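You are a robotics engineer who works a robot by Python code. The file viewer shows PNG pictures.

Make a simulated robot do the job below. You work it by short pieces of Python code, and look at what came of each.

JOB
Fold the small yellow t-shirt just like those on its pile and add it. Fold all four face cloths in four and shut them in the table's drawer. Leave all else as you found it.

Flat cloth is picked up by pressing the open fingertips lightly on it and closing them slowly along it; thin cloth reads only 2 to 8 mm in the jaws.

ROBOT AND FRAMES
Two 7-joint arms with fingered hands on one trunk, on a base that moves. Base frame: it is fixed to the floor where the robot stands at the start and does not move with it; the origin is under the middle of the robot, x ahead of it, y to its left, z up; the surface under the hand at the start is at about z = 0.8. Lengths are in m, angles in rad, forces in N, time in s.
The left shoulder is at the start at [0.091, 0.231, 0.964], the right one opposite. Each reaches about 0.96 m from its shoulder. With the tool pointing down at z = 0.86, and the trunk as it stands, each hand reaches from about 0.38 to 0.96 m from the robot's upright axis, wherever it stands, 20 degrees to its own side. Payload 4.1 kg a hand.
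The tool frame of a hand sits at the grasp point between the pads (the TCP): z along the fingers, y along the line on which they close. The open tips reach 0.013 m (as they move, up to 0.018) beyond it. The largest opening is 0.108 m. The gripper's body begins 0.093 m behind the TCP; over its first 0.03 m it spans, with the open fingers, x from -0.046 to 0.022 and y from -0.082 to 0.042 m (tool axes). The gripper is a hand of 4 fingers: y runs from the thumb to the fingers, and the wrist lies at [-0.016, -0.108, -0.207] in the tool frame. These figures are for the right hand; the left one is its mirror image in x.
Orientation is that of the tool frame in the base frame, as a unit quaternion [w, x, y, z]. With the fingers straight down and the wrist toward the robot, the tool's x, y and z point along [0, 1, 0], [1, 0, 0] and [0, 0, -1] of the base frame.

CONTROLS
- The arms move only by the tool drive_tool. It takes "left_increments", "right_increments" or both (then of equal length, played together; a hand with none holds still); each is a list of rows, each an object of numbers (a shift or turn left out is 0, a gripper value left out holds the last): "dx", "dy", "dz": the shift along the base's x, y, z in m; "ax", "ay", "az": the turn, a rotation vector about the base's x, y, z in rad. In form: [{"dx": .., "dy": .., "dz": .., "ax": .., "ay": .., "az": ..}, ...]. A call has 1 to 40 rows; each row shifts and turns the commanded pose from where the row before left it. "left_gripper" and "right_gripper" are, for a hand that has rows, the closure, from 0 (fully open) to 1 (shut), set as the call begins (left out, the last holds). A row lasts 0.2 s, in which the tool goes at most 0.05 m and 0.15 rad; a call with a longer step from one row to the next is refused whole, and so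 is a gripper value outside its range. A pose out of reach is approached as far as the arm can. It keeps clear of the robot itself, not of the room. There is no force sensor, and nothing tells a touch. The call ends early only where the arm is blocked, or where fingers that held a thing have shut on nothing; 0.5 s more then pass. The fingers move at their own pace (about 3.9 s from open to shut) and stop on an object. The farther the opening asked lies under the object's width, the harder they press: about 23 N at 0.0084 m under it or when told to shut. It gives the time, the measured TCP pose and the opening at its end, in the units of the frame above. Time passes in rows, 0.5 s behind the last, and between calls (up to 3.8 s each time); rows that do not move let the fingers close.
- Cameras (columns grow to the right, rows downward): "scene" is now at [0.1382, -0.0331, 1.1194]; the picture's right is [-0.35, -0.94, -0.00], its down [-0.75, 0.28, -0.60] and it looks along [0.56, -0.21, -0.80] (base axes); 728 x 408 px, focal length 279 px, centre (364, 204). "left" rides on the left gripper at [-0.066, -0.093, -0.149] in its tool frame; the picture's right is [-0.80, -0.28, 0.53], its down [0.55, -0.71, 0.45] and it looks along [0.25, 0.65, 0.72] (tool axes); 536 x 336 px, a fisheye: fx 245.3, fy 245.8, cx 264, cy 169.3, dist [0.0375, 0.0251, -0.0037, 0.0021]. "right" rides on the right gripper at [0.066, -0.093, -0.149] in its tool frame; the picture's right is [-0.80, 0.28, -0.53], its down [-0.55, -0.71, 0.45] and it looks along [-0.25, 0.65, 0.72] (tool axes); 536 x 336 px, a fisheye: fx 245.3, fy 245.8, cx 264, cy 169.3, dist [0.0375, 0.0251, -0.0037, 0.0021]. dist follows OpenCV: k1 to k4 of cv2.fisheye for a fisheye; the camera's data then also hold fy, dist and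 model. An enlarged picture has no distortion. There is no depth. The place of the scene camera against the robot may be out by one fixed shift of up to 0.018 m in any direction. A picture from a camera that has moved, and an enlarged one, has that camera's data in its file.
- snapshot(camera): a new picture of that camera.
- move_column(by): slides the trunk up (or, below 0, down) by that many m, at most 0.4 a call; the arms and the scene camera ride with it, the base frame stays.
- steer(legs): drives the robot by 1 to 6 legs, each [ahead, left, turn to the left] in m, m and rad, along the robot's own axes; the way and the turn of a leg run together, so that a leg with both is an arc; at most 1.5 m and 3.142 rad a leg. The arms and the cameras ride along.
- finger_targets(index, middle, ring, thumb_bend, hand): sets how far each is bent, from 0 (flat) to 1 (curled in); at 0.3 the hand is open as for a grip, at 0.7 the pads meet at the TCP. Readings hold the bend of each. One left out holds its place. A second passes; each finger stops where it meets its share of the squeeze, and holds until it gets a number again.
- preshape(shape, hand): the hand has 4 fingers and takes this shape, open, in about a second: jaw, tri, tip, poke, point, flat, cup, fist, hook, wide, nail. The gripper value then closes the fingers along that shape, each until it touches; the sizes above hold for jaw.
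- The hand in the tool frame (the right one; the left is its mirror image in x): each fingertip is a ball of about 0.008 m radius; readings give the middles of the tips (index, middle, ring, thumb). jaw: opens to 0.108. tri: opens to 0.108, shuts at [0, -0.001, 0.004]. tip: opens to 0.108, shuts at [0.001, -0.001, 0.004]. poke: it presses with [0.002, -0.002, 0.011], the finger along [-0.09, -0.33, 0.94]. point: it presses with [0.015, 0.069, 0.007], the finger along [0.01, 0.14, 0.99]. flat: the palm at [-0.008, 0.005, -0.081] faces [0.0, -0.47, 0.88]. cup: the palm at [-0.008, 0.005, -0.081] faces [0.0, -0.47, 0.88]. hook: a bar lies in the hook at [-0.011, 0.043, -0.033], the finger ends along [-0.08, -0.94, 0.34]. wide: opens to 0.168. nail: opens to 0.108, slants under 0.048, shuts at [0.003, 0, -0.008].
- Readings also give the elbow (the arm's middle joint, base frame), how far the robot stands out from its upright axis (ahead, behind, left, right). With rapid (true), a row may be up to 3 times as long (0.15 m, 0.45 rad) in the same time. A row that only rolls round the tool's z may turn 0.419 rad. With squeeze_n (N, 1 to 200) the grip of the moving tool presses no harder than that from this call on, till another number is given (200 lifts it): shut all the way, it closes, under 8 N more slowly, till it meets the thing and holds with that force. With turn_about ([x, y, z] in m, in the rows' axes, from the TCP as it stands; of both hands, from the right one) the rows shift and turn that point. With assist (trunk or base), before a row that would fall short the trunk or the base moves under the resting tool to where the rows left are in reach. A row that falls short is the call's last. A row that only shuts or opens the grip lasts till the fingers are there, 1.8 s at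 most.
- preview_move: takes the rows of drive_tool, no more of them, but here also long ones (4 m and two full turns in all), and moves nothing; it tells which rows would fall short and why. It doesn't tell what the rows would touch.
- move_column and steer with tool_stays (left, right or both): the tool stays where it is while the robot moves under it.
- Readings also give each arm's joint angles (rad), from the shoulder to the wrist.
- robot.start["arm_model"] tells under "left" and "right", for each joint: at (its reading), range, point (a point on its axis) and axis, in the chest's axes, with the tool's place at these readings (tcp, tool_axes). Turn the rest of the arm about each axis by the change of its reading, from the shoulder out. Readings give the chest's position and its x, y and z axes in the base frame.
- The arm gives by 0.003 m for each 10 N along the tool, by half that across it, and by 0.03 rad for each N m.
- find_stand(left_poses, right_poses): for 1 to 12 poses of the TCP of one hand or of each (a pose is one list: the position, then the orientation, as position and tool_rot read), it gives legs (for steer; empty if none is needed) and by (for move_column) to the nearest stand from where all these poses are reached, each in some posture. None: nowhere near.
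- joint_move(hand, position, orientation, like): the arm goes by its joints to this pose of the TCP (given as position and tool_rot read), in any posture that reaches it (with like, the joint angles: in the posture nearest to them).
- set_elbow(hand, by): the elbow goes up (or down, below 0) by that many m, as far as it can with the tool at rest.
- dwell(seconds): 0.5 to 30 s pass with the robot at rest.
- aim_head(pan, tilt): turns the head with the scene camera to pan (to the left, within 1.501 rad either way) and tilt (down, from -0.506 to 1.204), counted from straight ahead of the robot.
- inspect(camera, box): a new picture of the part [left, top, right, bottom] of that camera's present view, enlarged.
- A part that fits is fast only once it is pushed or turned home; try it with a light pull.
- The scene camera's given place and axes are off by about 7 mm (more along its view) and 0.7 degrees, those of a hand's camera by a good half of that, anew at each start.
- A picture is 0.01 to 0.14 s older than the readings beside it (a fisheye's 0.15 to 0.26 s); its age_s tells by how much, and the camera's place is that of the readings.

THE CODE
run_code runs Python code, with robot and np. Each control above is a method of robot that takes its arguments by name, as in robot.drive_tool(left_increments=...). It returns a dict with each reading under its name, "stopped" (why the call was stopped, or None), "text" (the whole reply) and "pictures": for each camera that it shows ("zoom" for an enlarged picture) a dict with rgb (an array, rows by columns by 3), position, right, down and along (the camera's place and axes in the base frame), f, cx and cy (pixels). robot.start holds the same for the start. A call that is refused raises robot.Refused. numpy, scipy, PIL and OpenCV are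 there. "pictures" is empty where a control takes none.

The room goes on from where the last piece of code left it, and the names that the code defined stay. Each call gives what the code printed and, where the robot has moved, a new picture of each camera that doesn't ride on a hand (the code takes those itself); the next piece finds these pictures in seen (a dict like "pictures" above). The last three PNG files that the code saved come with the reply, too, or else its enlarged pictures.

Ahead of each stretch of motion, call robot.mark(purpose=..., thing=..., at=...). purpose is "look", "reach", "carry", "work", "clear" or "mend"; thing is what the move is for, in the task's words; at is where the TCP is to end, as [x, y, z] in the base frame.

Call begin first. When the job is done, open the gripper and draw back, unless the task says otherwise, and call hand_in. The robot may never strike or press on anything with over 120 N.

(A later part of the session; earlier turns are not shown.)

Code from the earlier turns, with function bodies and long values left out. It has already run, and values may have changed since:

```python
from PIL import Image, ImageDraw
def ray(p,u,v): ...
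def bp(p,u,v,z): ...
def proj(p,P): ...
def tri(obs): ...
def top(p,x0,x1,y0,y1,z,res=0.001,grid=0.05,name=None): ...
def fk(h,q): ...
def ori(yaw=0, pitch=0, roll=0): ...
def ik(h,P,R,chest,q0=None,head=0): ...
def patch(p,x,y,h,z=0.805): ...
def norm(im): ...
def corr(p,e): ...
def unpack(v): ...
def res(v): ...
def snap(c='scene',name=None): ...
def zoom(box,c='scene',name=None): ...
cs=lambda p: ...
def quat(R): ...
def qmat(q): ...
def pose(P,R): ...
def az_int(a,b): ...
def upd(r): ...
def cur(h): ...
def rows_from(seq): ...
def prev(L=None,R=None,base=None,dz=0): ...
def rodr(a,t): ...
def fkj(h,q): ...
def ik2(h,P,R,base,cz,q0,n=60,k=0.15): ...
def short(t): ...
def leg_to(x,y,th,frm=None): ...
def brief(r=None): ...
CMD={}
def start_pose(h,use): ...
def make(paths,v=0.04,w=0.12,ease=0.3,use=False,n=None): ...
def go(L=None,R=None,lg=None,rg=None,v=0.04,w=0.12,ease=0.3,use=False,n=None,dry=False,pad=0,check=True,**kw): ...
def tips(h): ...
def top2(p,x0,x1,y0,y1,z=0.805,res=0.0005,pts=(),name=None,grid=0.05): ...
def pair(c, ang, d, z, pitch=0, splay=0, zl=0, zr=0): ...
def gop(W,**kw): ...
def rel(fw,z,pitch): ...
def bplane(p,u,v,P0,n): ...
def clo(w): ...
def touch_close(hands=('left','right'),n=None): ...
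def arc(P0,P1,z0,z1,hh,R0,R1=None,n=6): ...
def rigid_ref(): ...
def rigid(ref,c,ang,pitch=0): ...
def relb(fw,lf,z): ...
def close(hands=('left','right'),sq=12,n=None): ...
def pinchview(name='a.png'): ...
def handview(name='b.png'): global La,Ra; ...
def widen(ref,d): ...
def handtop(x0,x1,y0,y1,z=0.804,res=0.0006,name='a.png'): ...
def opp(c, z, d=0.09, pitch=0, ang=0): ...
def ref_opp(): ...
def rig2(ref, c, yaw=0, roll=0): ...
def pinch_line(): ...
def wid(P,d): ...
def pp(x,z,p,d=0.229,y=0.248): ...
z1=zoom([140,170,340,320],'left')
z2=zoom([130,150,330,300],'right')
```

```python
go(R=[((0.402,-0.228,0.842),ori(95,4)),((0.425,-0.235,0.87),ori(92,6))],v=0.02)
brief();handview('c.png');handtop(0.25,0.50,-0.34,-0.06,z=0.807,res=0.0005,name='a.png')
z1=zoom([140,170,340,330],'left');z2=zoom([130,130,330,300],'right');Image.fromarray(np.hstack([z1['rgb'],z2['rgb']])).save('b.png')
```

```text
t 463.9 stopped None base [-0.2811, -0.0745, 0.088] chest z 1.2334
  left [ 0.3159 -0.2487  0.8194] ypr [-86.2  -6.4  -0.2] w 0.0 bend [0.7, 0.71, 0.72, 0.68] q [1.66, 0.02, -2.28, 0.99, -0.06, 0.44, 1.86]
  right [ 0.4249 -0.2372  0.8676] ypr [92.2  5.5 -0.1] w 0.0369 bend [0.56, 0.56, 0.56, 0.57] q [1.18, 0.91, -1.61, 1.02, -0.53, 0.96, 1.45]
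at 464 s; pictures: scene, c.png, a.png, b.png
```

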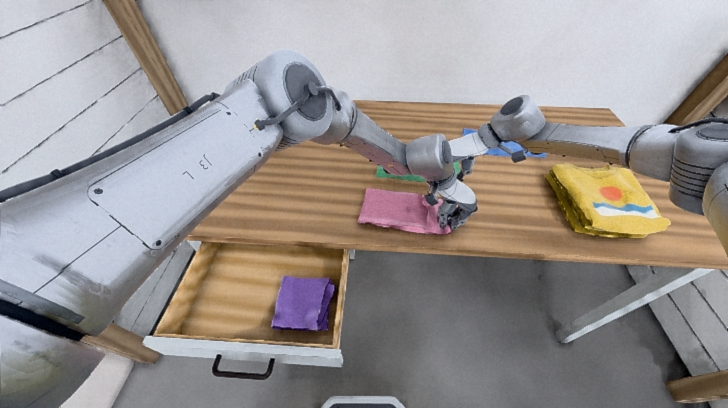

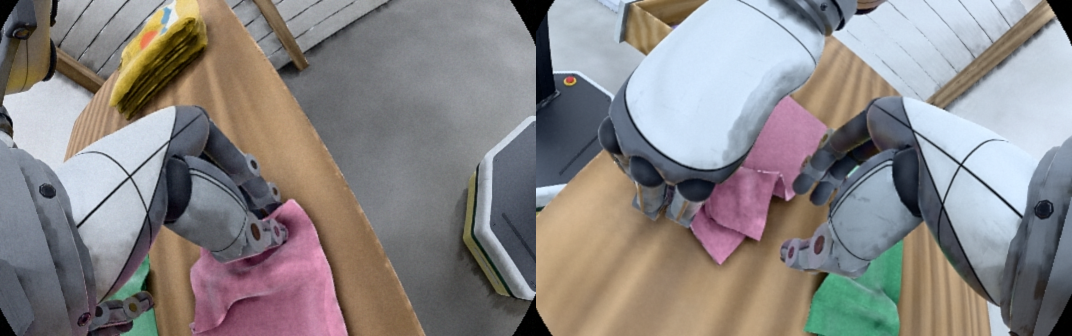

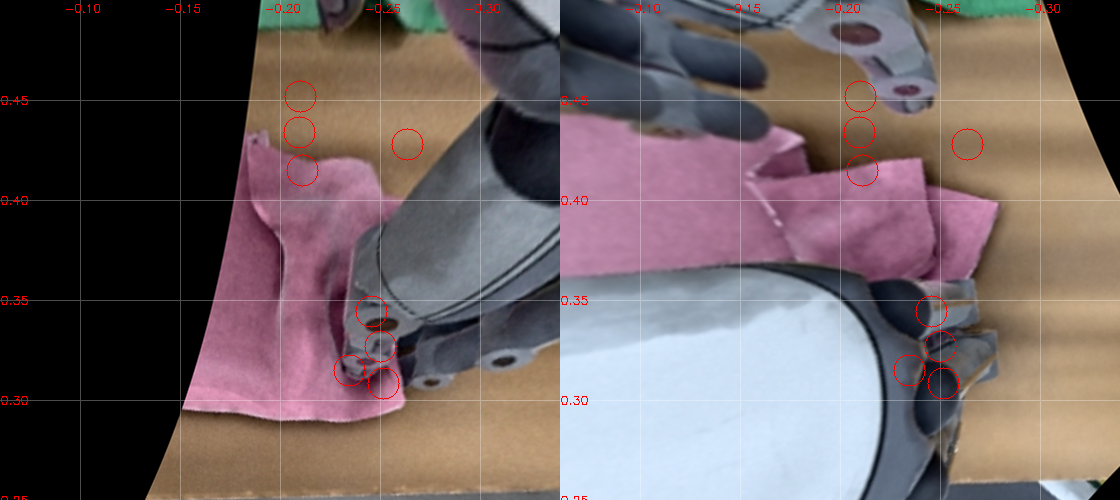

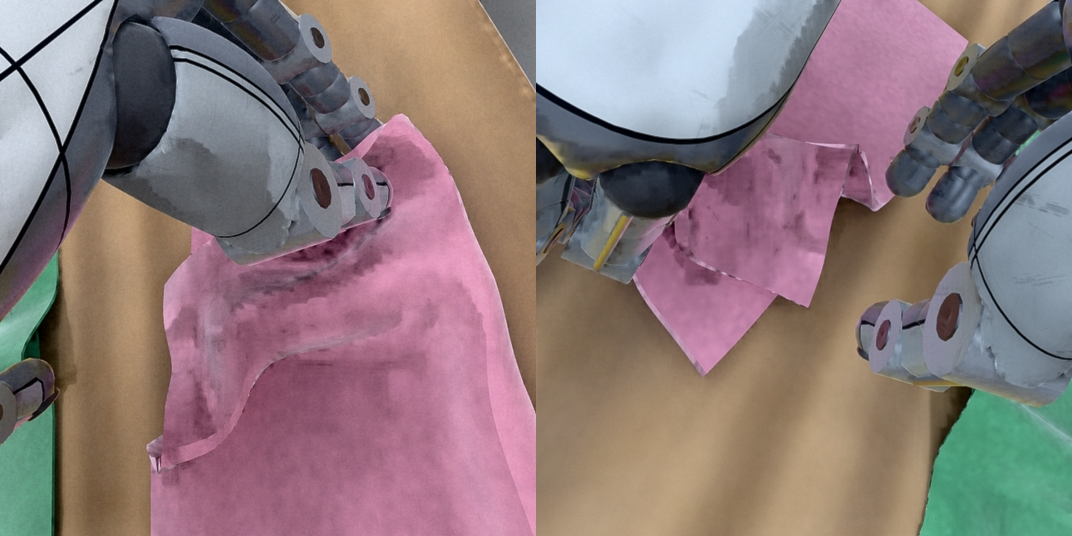

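```python
zs=zoom([345,170,485,250],'scene');A=bp(zs,71,267,0.806);B=bp(zs,116,92,0.807);print(A,B)
u=(B-A)[:2];u/=np.linalg.norm(u);angp=np.degrees(np.arctan2(u[1],u[0]));nout=np.array([-u[1],u[0]]);print(angp,np.linalg.norm(B-A))
PL=A[:2]+u*0.022-nout*0.008;PR=B[:2]-u*0.023-nout*0.008;print(PL,PR,np.linalg.norm(PL-PR))
robot.mark(purpose='mend',thing='pink face cloth',at=[*PL,0.811])
go(L=[((0.316,-0.257,0.822),ori(-86,-6))],lg=clo(0.037),n=5,ease=0)
L=[((0.316,-0.258,0.85),ori(-87,-4)),((0.32,-0.15,0.872),ori(-90,0)),(np.r_[PL-nout*0.02,0.855],ori(angp-90,5)),(np.r_[PL,0.836],ori(angp-90,5.5))]
R=[((0.42,-0.245,0.872),ori(92,5)),((0.415,-0.155,0.875),ori(90,0)),(np.r_[PR-nout*0.02,0.855],ori(angp+90,-5)),(np.r_[PR,0.836],ori(angp+90,-5.5))]
go(L=L,R=R,v=0.035)
brief();handview('b.png');handtop(0.27,0.49,-0.12,0.08,z=0.806,res=0.0005,name='a.png');zs=zoom([345,170,485,250],'scene','c.png')
```

```text
[ 0.31335484 -0.01172695  0.806     ] [ 0.44305218 -0.0249241   0.807     ]
-5.810044428785916 0.13037086621412755
[ 0.33443198 -0.02191293] [ 0.41936048 -0.0305547 ] 0.08536703094502822
t 468.5 stopped None base [-0.2811, -0.0745, 0.088] chest z 1.2334
  left [ 0.3345 -0.0213  0.8357] ypr [-96.1   5.6  -0.3] w 0.0363 bend [0.56, 0.56, 0.56, 0.57] q [1.43, 0.6, -2.03, 1.25, -0.19, 0.64, 1.33]
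  right [ 0.4192 -0.0292  0.8365] ypr [84.3 -5.7  0.1] w 0.0369 bend [0.56, 0.56, 0.56, 0.57] q [1.39, 0.51, -1.84, 0.94, -0.7, 0.69, 2.0]
at 468 s; pictures: scene, b.png, a.png, c.png
```

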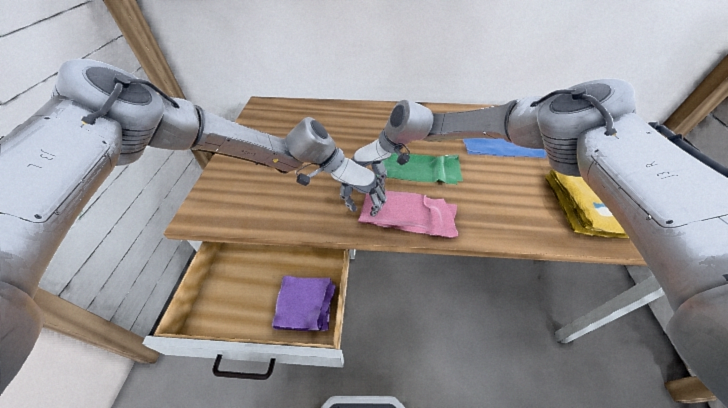

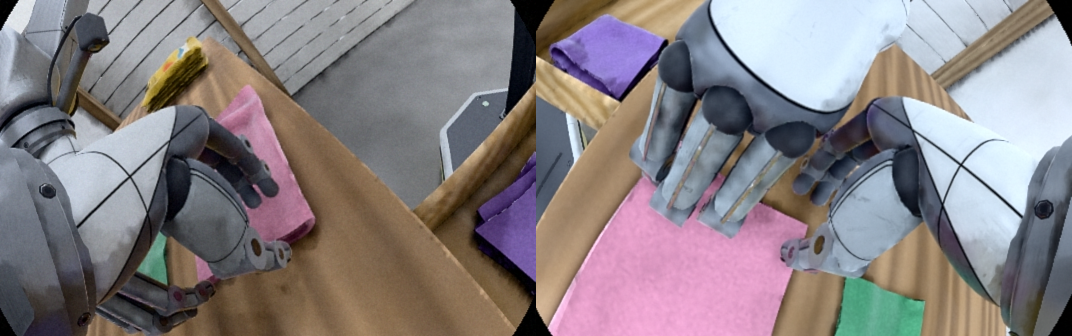

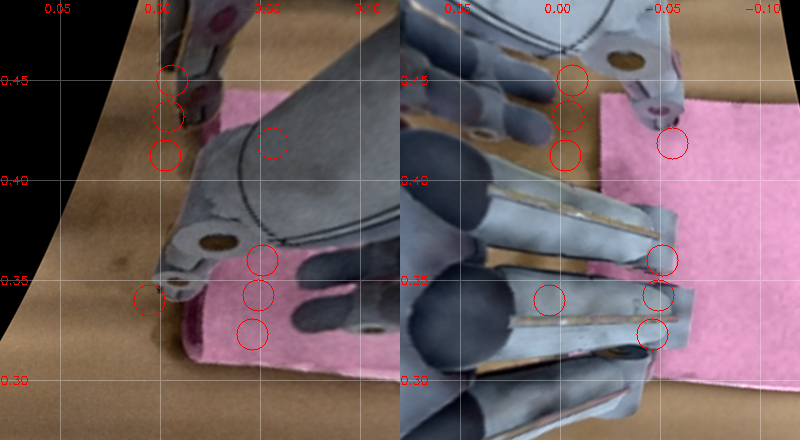

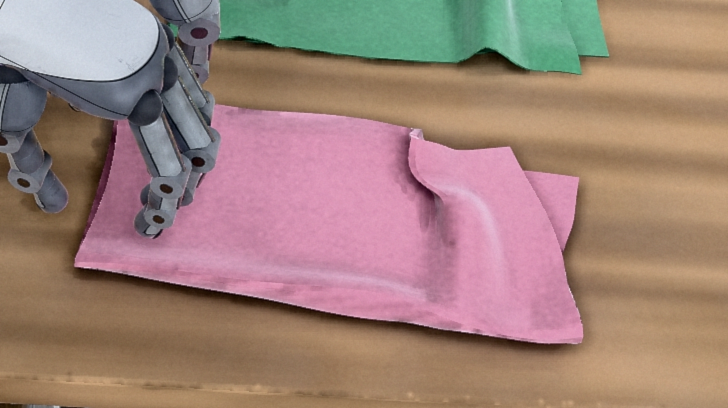

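```python
go(L=[((0.332,-0.021,0.8112),ori(-96,5.5))],R=[((0.4195,-0.029,0.8108),ori(84,-5.3))],v=0.013)
print(tips('left').round(4),tips('right').round(4));brief();handview('c.png')
z1=zoom([140,170,340,330],'left');z2=zoom([130,130,330,300],'right');Image.fromarray(np.hstack([z1['rgb'],z2['rgb']])).save('b.png')
```

```text
[[ 0.3209 -0.0492  0.8144]
 [ 0.3401 -0.0498  0.8149]
 [ 0.3579 -0.0523  0.8187]
 [ 0.3372  0.0043  0.81  ]] [[ 0.4124 -0.0017  0.8089]
 [ 0.4317 -0.0034  0.8093]
 [ 0.4497 -0.0053  0.8128]
 [ 0.4181 -0.0565  0.8143]]
t 469.5 stopped None base [-0.281, -0.0745, 0.088] chest z 1.2338
  left [ 0.3322 -0.0224  0.8161] ypr [-95.6   5.8   0.3] w 0.0369 bend [0.55, 0.57, 0.56, 0.56] q [1.39, 0.58, -2.02, 1.22, -0.19, 0.62, 1.31]
  right [ 0.419 -0.028  0.815] ypr [83.8 -5.2 -0.2] w 0.0378 bend [0.57, 0.56, 0.56, 0.56] q [1.34, 0.48, -1.83, 0.89, -0.69, 0.67, 1.96]
at 469 s; pictures: scene, c.png, b.png
```

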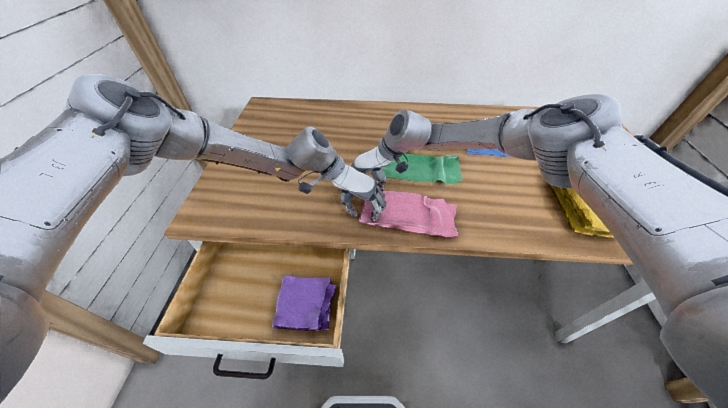

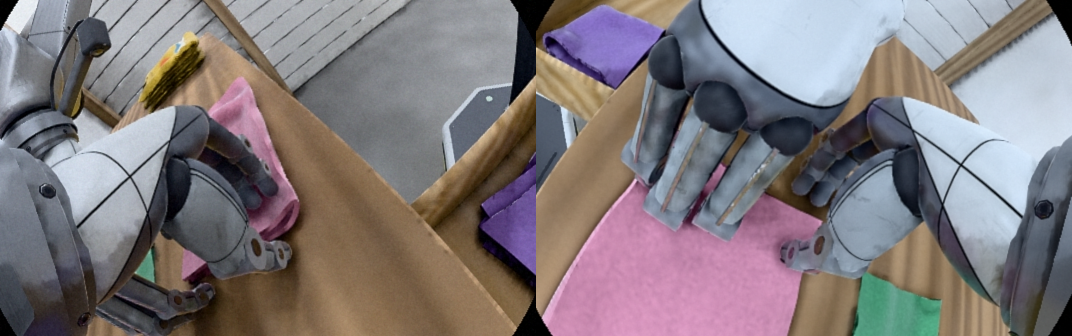

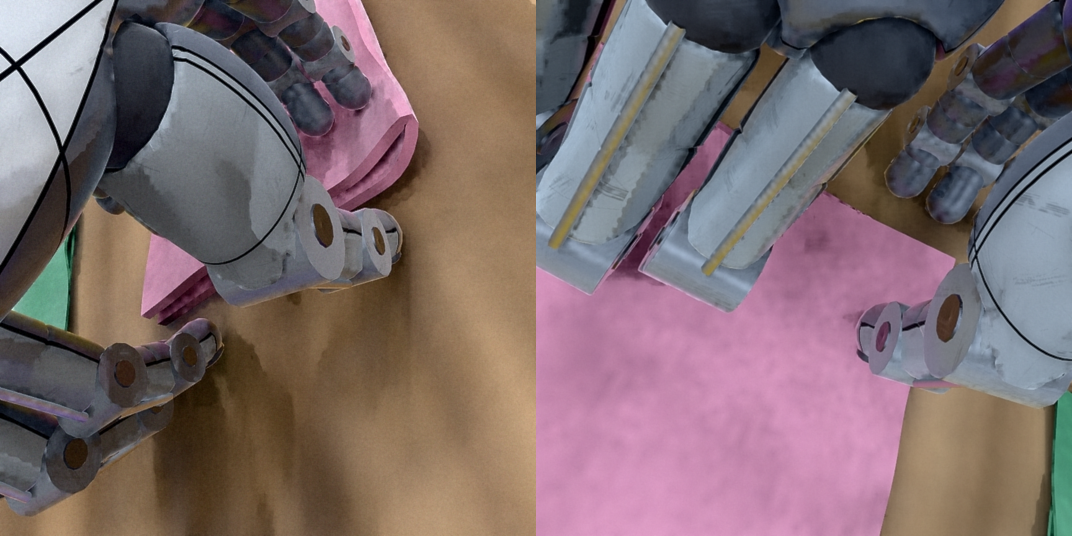

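```python
def scoop(spec,d0=0.053,nrow=7,pad=2,sq=13,cap=2.2):
    # spec: hand -> (position, yaw, starting pitch); the lean grows as the gap narrows so both tips stay down
    a={'squeeze_n':sq}
    for h,(p,yaw,p0) in spec.items():
        seq=[start_pose(h,True)]
        for k in range(1,nrow+1):
            d=max(d0-0.0050*(k-0.5),d0/cap)
            seq.append((np.array(p,float),ori(yaw,np.degrees(np.arcsin(np.sin(np.radians(p0))*d0/d)))))
        a[h+'_increments']=rows_from(seq)+[{'dx':0.0}]*pad;a[h+'_gripper']=1;CMD[h]=seq[-1]
    return upd(robot.drive_tool(**a))
scoop({'left':((0.332,-0.021,0.8108),-96,5.3),'right':((0.4195,-0.029,0.8104),84,-5.0)})
print(tips('left').round(4),tips('right').round(4));brief();handview('c.png')
z1=zoom([140,170,340,330],'left');z2=zoom([130,130,330,300],'right');Image.fromarray(np.hstack([z1['rgb'],z2['rgb']])).save('b.png')
```

```text
[[ 0.3232 -0.04    0.8143]
 [ 0.3409 -0.0397  0.8141]
 [ 0.3603 -0.0329  0.8167]
 [ 0.3312 -0.0207  0.8112]] [[ 0.4118 -0.028   0.8122]
 [ 0.4293 -0.0288  0.809 ]
 [ 0.446  -0.0314  0.8132]
 [ 0.4181 -0.0478  0.8149]]
t 471.8 stopped None base [-0.2811, -0.0746, 0.088] chest z 1.2334
  left [ 0.3329 -0.0222  0.8147] ypr [-95.8  11.7   0.2] w 0.0063 bend [0.62, 0.63, 0.7, 0.7] q [1.31, 0.6, -1.94, 1.19, -0.15, 0.68, 1.22]
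  right [ 0.4194 -0.0283  0.8147] ypr [ 83.8 -10.6   0. ] w 0.0039 bend [0.71, 0.71, 0.72, 0.61] q [1.4, 0.43, -1.9, 0.84, -0.71, 0.72, 2.04]
at 472 s; pictures: scene, c.png, b.png
```

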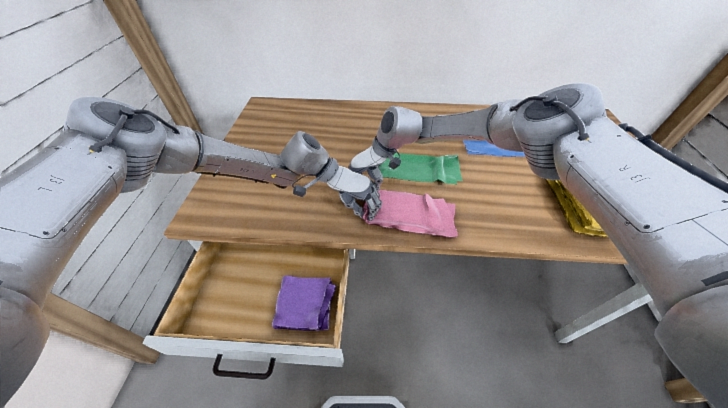

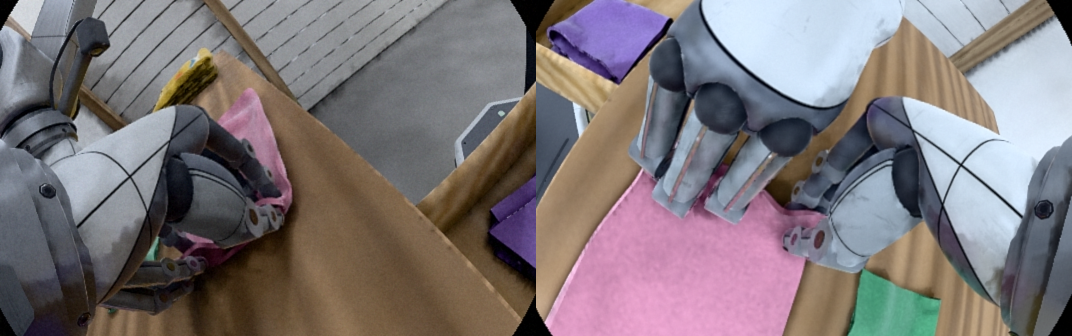

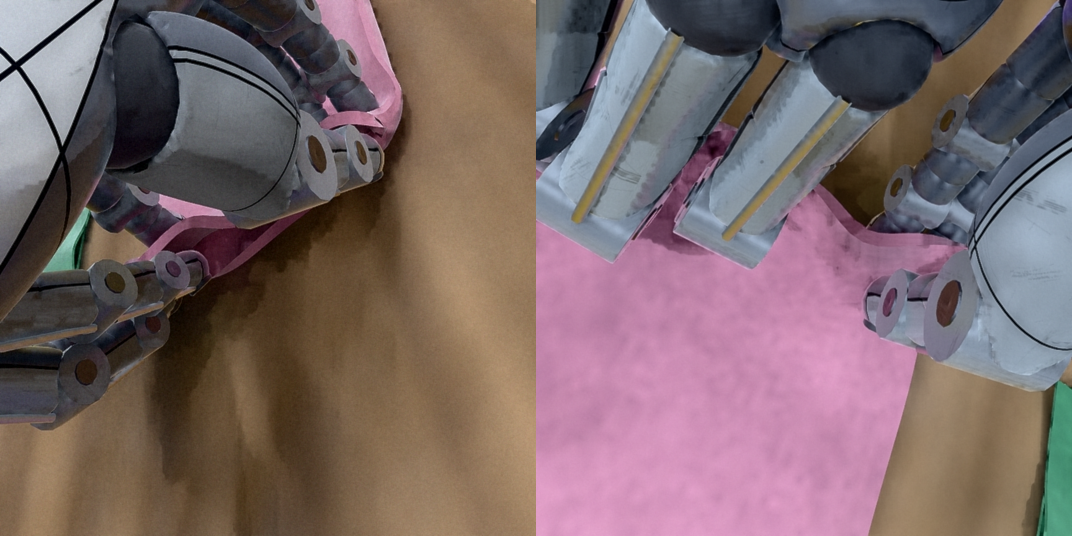

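```python
z1=zoom([165,230,255,300],'left','a.png');z2=zoom([235,185,310,245],'left','b.png');z3=zoom([215,175,305,245],'right','c.png')
```

```text
at 472 s; pictures: a.png, b.png, c.png
```

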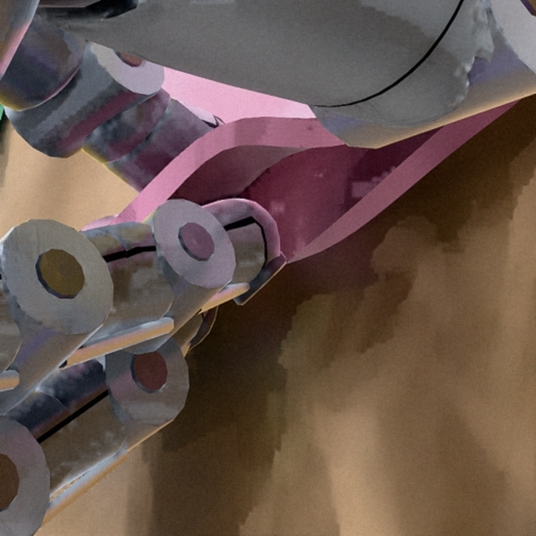

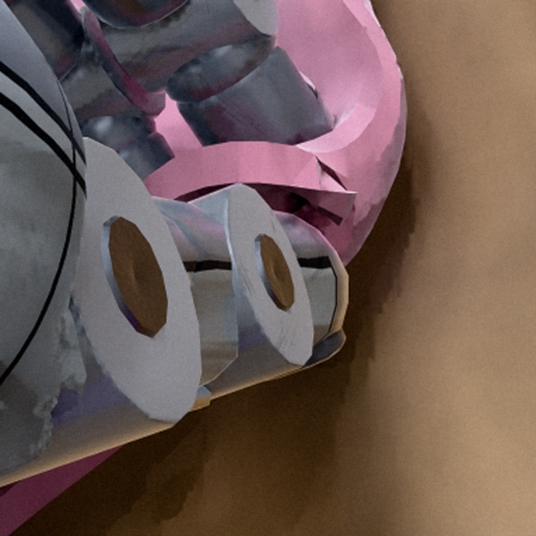

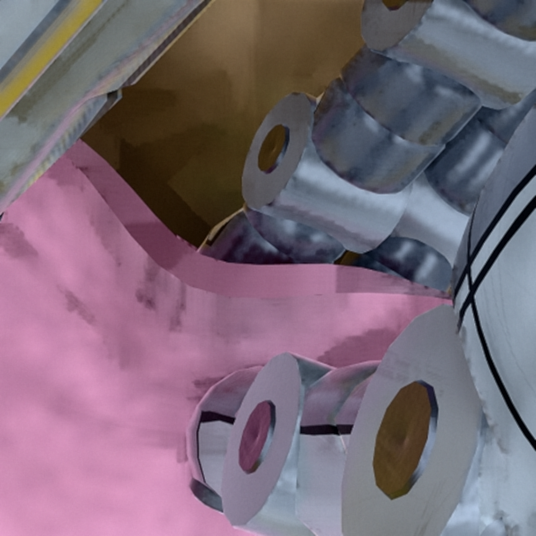

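```python
robot.mark(purpose='work',thing='pink face cloth',at=[0.33,-0.2,1.02])
ref=ref_opp();print(ref['c'])
gop([rig2(ref,ref['c']+[0,-0.004,0.03],0,2)],v=0.015)
print(tips('left').round(4),tips('right').round(4));brief();handview('c.png')
z1=zoom([140,170,340,330],'left');z2=zoom([130,130,330,300],'right');Image.fromarray(np.hstack([z1['rgb'],z2['rgb']])).save('b.png');z1=zoom([165,230,265,320],'left','a.png')
```

```text
[ 0.37615 -0.02525  0.8147 ]
[[ 0.3216 -0.0422  0.8409]
 [ 0.34   -0.0418  0.8401]
 [ 0.3587 -0.04    0.8426]
 [ 0.3288 -0.0263  0.8395]] [[ 0.4109 -0.0353  0.8371]
 [ 0.4295 -0.0331  0.8353]
 [ 0.4463 -0.0373  0.8384]
 [ 0.4183 -0.0496  0.8395]]
t 473.9 stopped None base [-0.2811, -0.0745, 0.088] chest z 1.2334
  left [ 0.3322 -0.0256  0.8413] ypr [-95.6   9.8  -0.2] w 0.0063 bend [0.63, 0.65, 0.67, 0.7] q [1.38, 0.62, -1.97, 1.26, -0.17, 0.65, 1.29]
  right [ 0.4197 -0.0343  0.84  ] ypr [83.9 -9.   0.3] w 0.0 bend [0.71, 0.71, 0.72, 0.65] q [1.42, 0.49, -1.88, 0.93, -0.71, 0.72, 2.05]
at 474 s; pictures: scene, c.png, b.png, a.png
```

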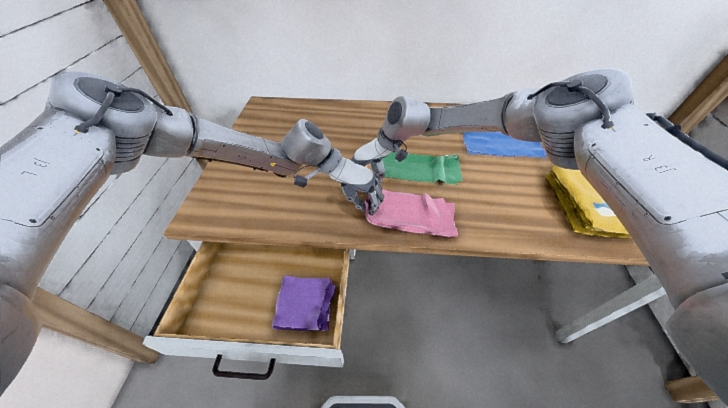

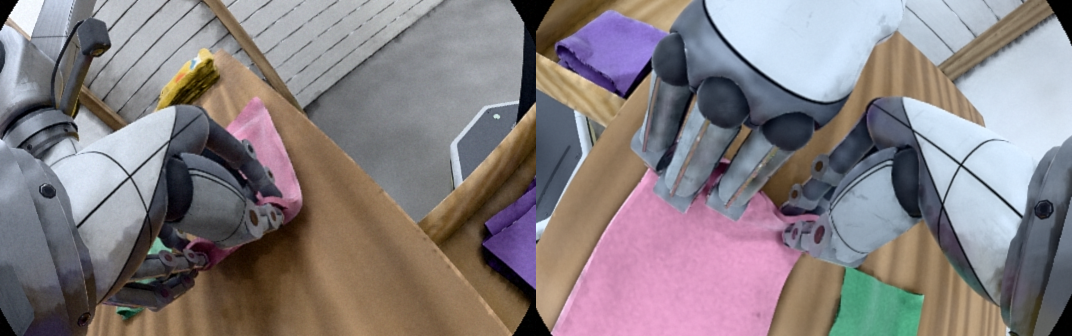

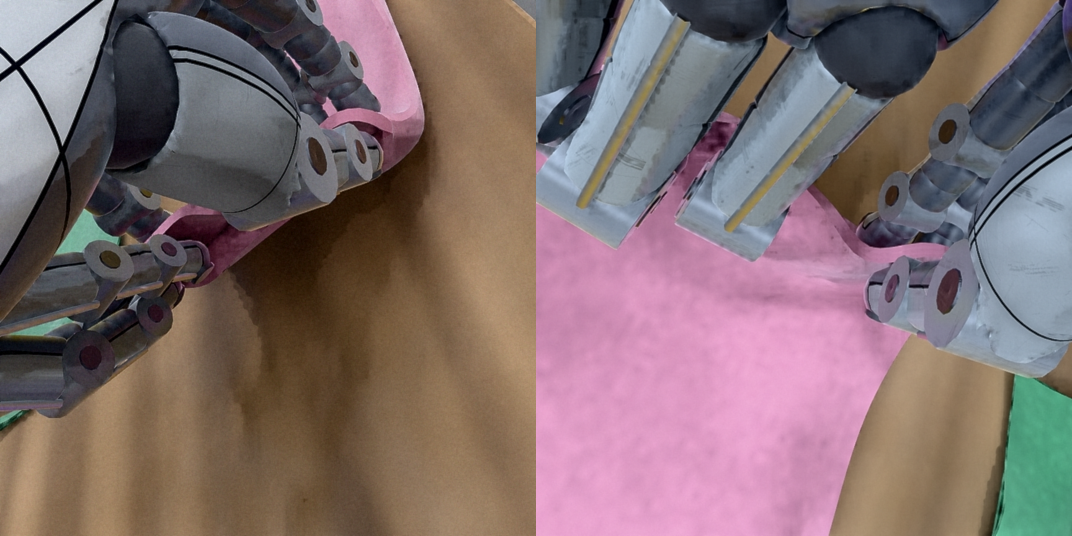

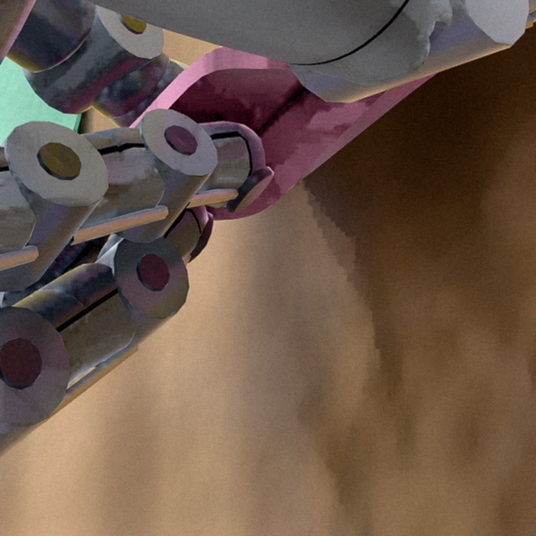

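```python
gop([rig2(ref,(0.373,-0.07,0.92),0,7),rig2(ref,(0.368,-0.135,1.02),1,11)],v=0.03)
brief();handview('b.png');zs=zoom([340,110,500,250],'scene','a.png')
```

```text
t 477.0 stopped None base [-0.2811, -0.0745, 0.088] chest z 1.2351
  left [ 0.324  -0.1331  1.0205] ypr [-95.2   0.6  -0.5] w 0.0054 bend [0.63, 0.65, 0.67, 0.7] q [1.86, 0.52, -2.08, 1.38, -0.17, 0.64, 1.73]
  right [ 0.4108 -0.1373  1.0196] ypr [85.   0.4  0.8] w 0.0 bend [0.71, 0.71, 0.72, 0.65] q [1.55, 0.94, -1.76, 1.3, -0.63, 0.83, 1.98]
at 477 s; pictures: scene, b.png, a.png
```

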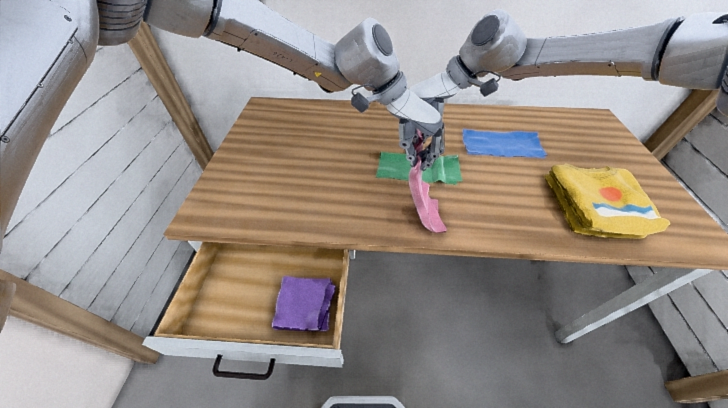

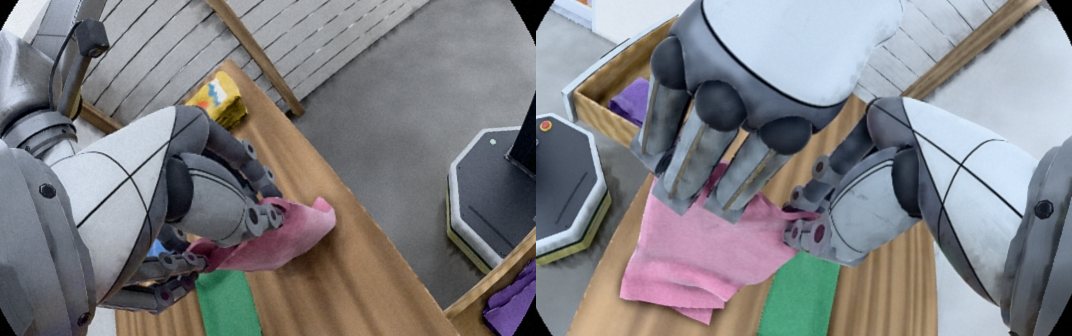

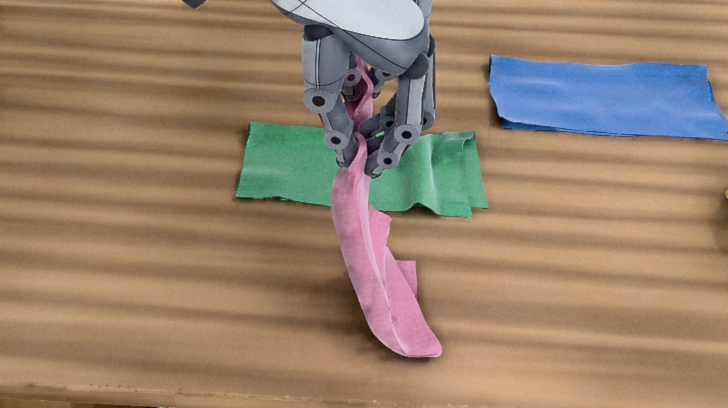

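```python
z2=zoom([70,190,270,336],'right','a.png');zs=zoom([395,165,470,245],'scene','b.png');z1=zoom([170,185,350,295],'left','c.png')
```

```text
at 477 s; pictures: a.png, b.png, c.png
```

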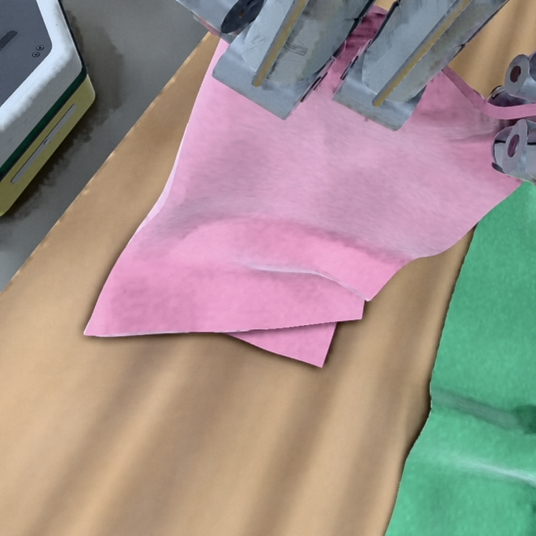

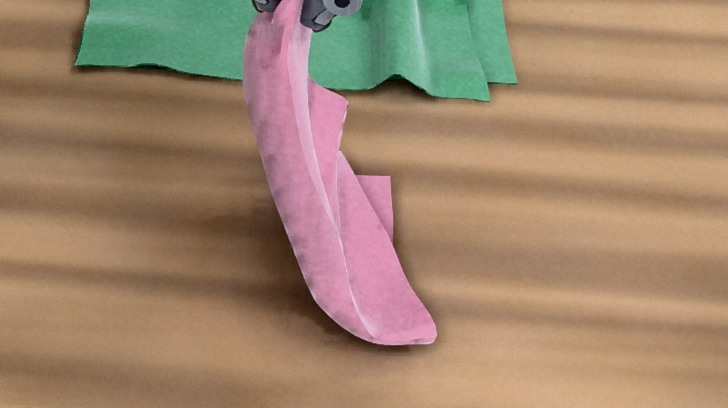

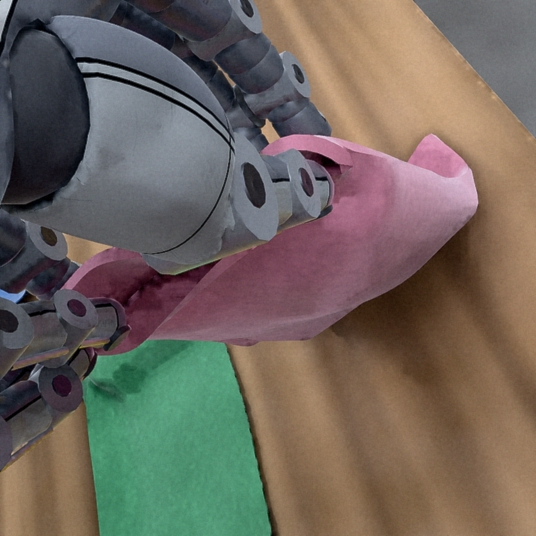

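```python
gop([rig2(ref,(0.368,-0.115,1.045),3,11),rig2(ref,(0.37,-0.06,1.02),4,8),rig2(ref,(0.37,0.0,0.965),4,6),rig2(ref,(0.37,0.035,0.925),4,6)],v=0.028)
brief();handview('b.png');zs=zoom([320,130,460,250],'scene','a.png');z2=zoom([30,190,270,336],'right','c.png')
```

```text
t 479.5 stopped None base [-0.281, -0.0745, 0.088] chest z 1.2351
  left [0.3263 0.0379 0.9247] ypr [-91.6   5.8  -0.1] w 0.006 bend [0.63, 0.65, 0.67, 0.7] q [1.55, 0.83, -2.03, 1.47, -0.24, 0.63, 1.44]
  right [0.4134 0.0378 0.924 ] ypr [87.8 -4.4  0.1] w 0.0 bend [0.71, 0.71, 0.72, 0.65] q [1.53, 0.46, -1.83, 0.95, -0.65, 0.76, 2.06]
at 480 s; pictures: scene, b.png, a.png, c.png
```

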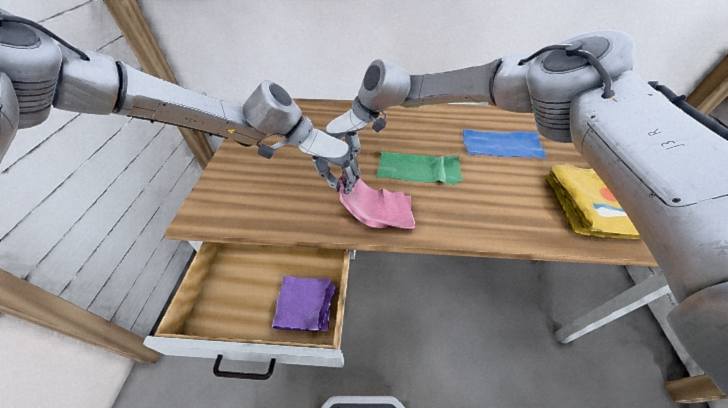

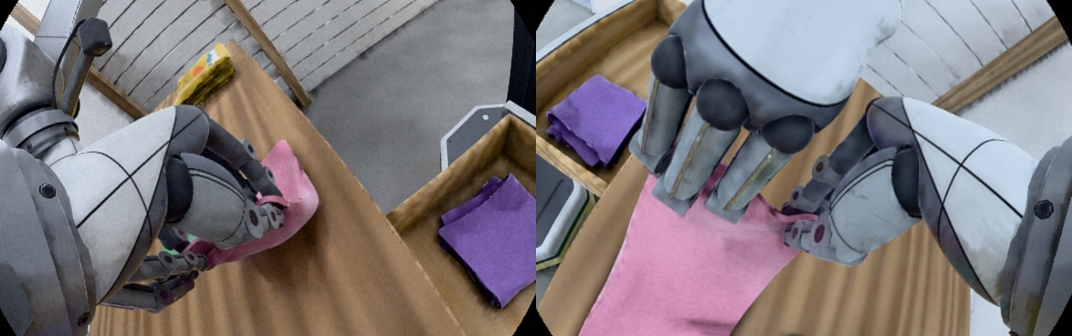

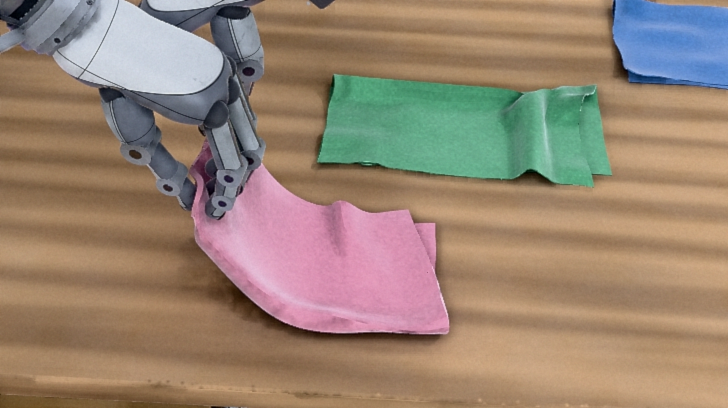

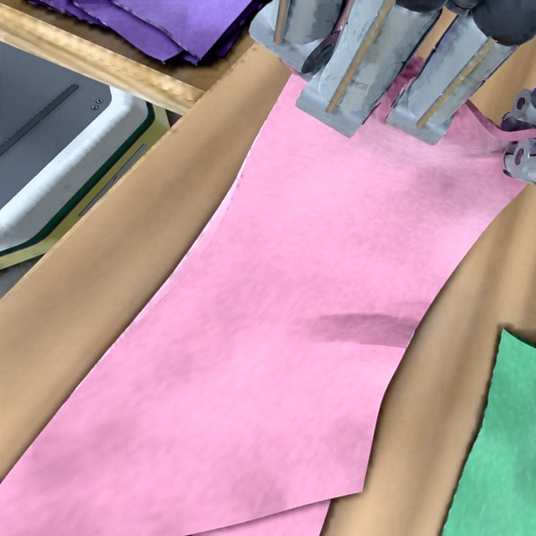

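```python
A=bp(zs,449,334,0.806);B=bp(zs,436,223,0.804);C=bp(zs,409,210,0.807);print(A,B,C)
top2(zs,0.28,0.48,-0.20,0.08,z=0.807,res=0.0004,name='a.png')
```

```text
[ 0.30901144 -0.16478698  0.806     ] [ 0.42878709 -0.15738432  0.804     ] [ 0.43931378 -0.13364496  0.807     ]
at 480 s; pictures: a.png
```

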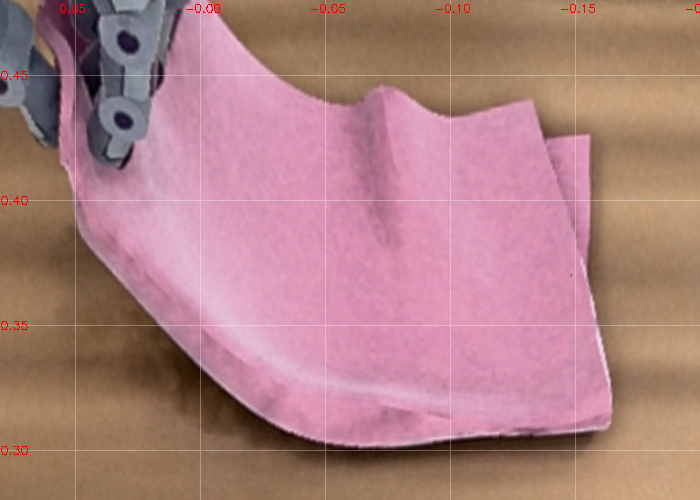

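```python
robot.mark(purpose='work',thing='pink face cloth',at=[0.329,-0.144,0.828])
gop([rig2(ref,(0.37,-0.005,0.90),5,11),rig2(ref,(0.371,-0.065,0.885),6,17),rig2(ref,(0.372,-0.122,0.846),7.5,23)],v=0.025)
brief();handview('b.png');zs=zoom([345,160,455,245],'scene','a.png');handtop(0.27,0.49,-0.22,0.02,z=0.807,res=0.0005,name='c.png')
```

```text
t 482.1 stopped None base [-0.281, -0.0745, 0.088] chest z 1.2351
  left [ 0.3286 -0.1267  0.8447] ypr [-88.  -11.3   1.1] w 0.0045 bend [0.63, 0.65, 0.67, 0.7] q [1.72, 0.26, -2.29, 1.22, -0.22, 0.44, 1.84]
  right [ 0.4153 -0.1222  0.8477] ypr [91.3 12.3 -0.7] w 0.0 bend [0.71, 0.71, 0.72, 0.65] q [1.12, 0.75, -1.54, 1.04, -0.53, 0.81, 1.49]
at 482 s; pictures: scene, b.png, a.png, c.png
```

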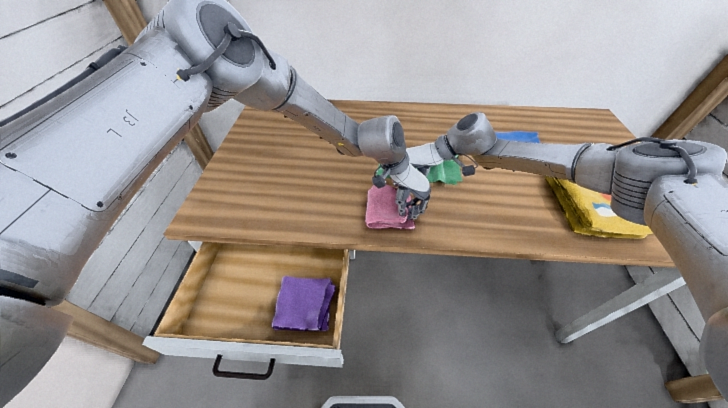

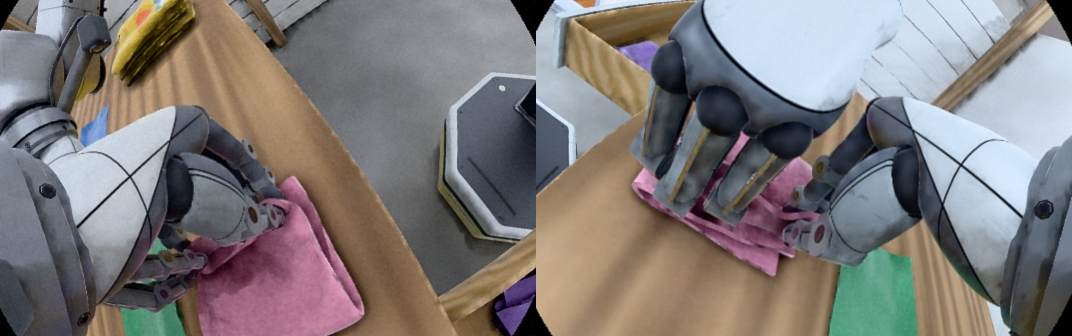

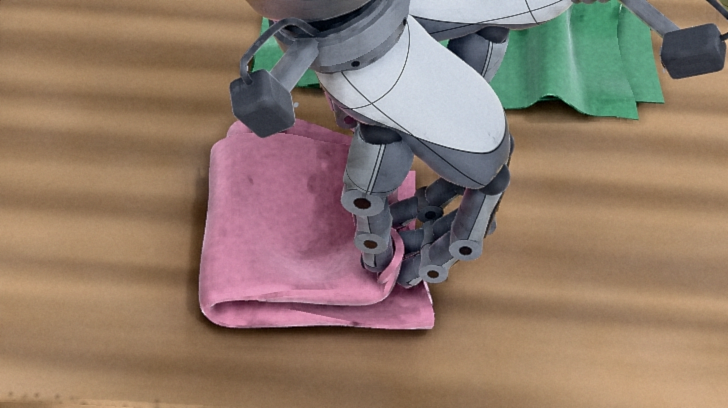

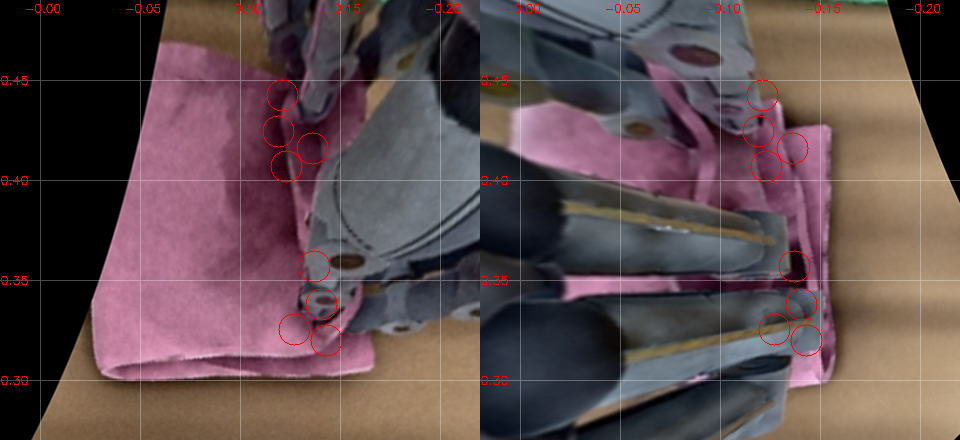

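```python
gop([rig2(ref,(0.371,-0.145,0.829),7.5,26)],v=0.014)
robot.mark(purpose='clear',thing='pink face cloth',at=[0.33,-0.17,0.87])
gop([rig2(ref,(0.372,-0.161,0.829),7.5,26)],lg=clo(0.034),rg=clo(0.034),n=5,ease=0,use=True)
gop([rig2(ref,(0.373,-0.178,0.833),7.5,23),rig2(ref,(0.373,-0.184,0.858),7.5,17),rig2(ref,(0.372,-0.14,0.885),7.5,9)],v=0.018,use=True)
brief();handview('b.png');zs=zoom([345,160,455,245],'scene','a.png');top2(zs,0.27,0.49,-0.22,0.02,z=0.815,res=0.0004,name='c.png')
```

```text
t 486.8 stopped None base [-0.2811, -0.0745, 0.088] chest z 1.2311
  left [ 0.3285 -0.1423  0.8852] ypr [-88.6   2.9   0.7] w 0.0351 bend [0.58, 0.57, 0.57, 0.57] q [1.57, 0.44, -1.98, 1.29, -0.38, 0.46, 1.8]
  right [ 0.4151 -0.1372  0.8852] ypr [91.1 -1.7  0.1] w 0.0333 bend [0.57, 0.57, 0.57, 0.57] q [1.34, 0.79, -1.71, 1.12, -0.7, 0.83, 1.78]
at 487 s; pictures: scene, b.png, a.png, c.png
```

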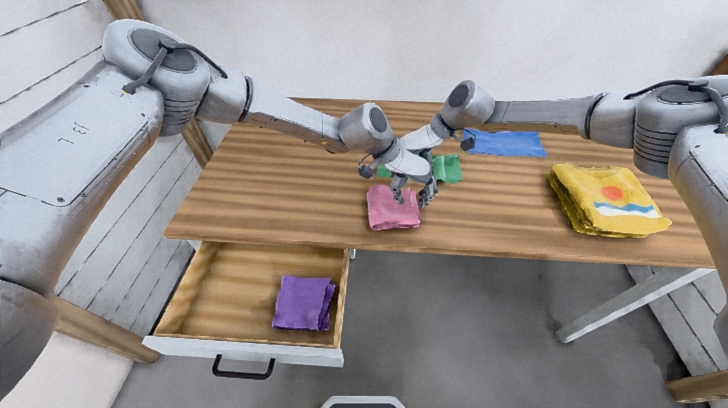

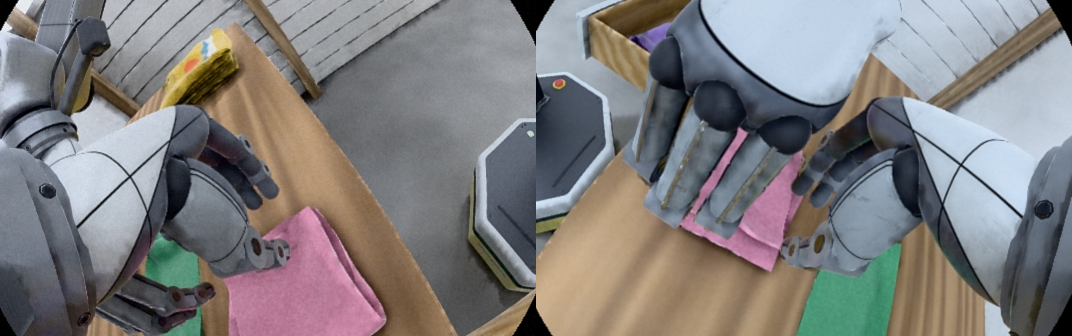

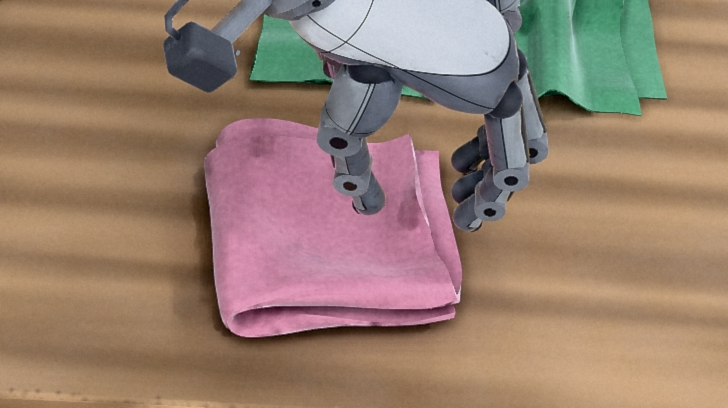

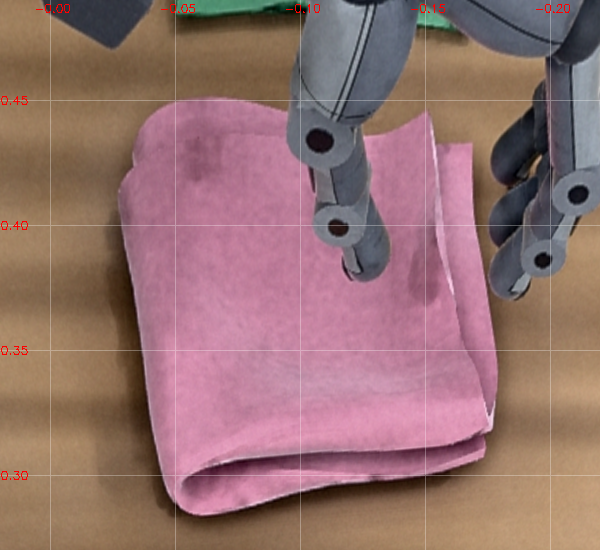

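```python
robot.mark(purpose='reach',thing='pink face cloth',at=[0.313,-0.054,0.815])
go(L=[((0.318,-0.085,0.876),ori(-84,8)),((0.313,-0.054,0.852),ori(-80.5,12.5))],R=[((0.404,-0.072,0.876),ori(96,-6)),((0.399,-0.039,0.852),ori(99.5,-10))],lg=clo(0.042),rg=clo(0.042),v=0.025)
brief();handview();handtop(0.25,0.49,-0.20,0.04,z=0.815,res=0.0005,name='a.png')
```

```text
t 488.9 stopped None base [-0.2811, -0.0745, 0.088] chest z 1.2311
  left [ 0.3143 -0.0537  0.8514] ypr [-80.4  12.3  -0.2] w 0.0411 bend [0.55, 0.54, 0.54, 0.55] q [1.31, 0.7, -1.83, 1.47, -0.4, 0.33, 1.64]
  right [ 0.3988 -0.0382  0.8521] ypr [99.5 -9.9 -0.1] w 0.0396 bend [0.54, 0.54, 0.54, 0.55] q [1.42, 0.51, -1.81, 0.95, -0.77, 0.86, 1.84]
at 489 s; pictures: scene, b.png, a.png
```

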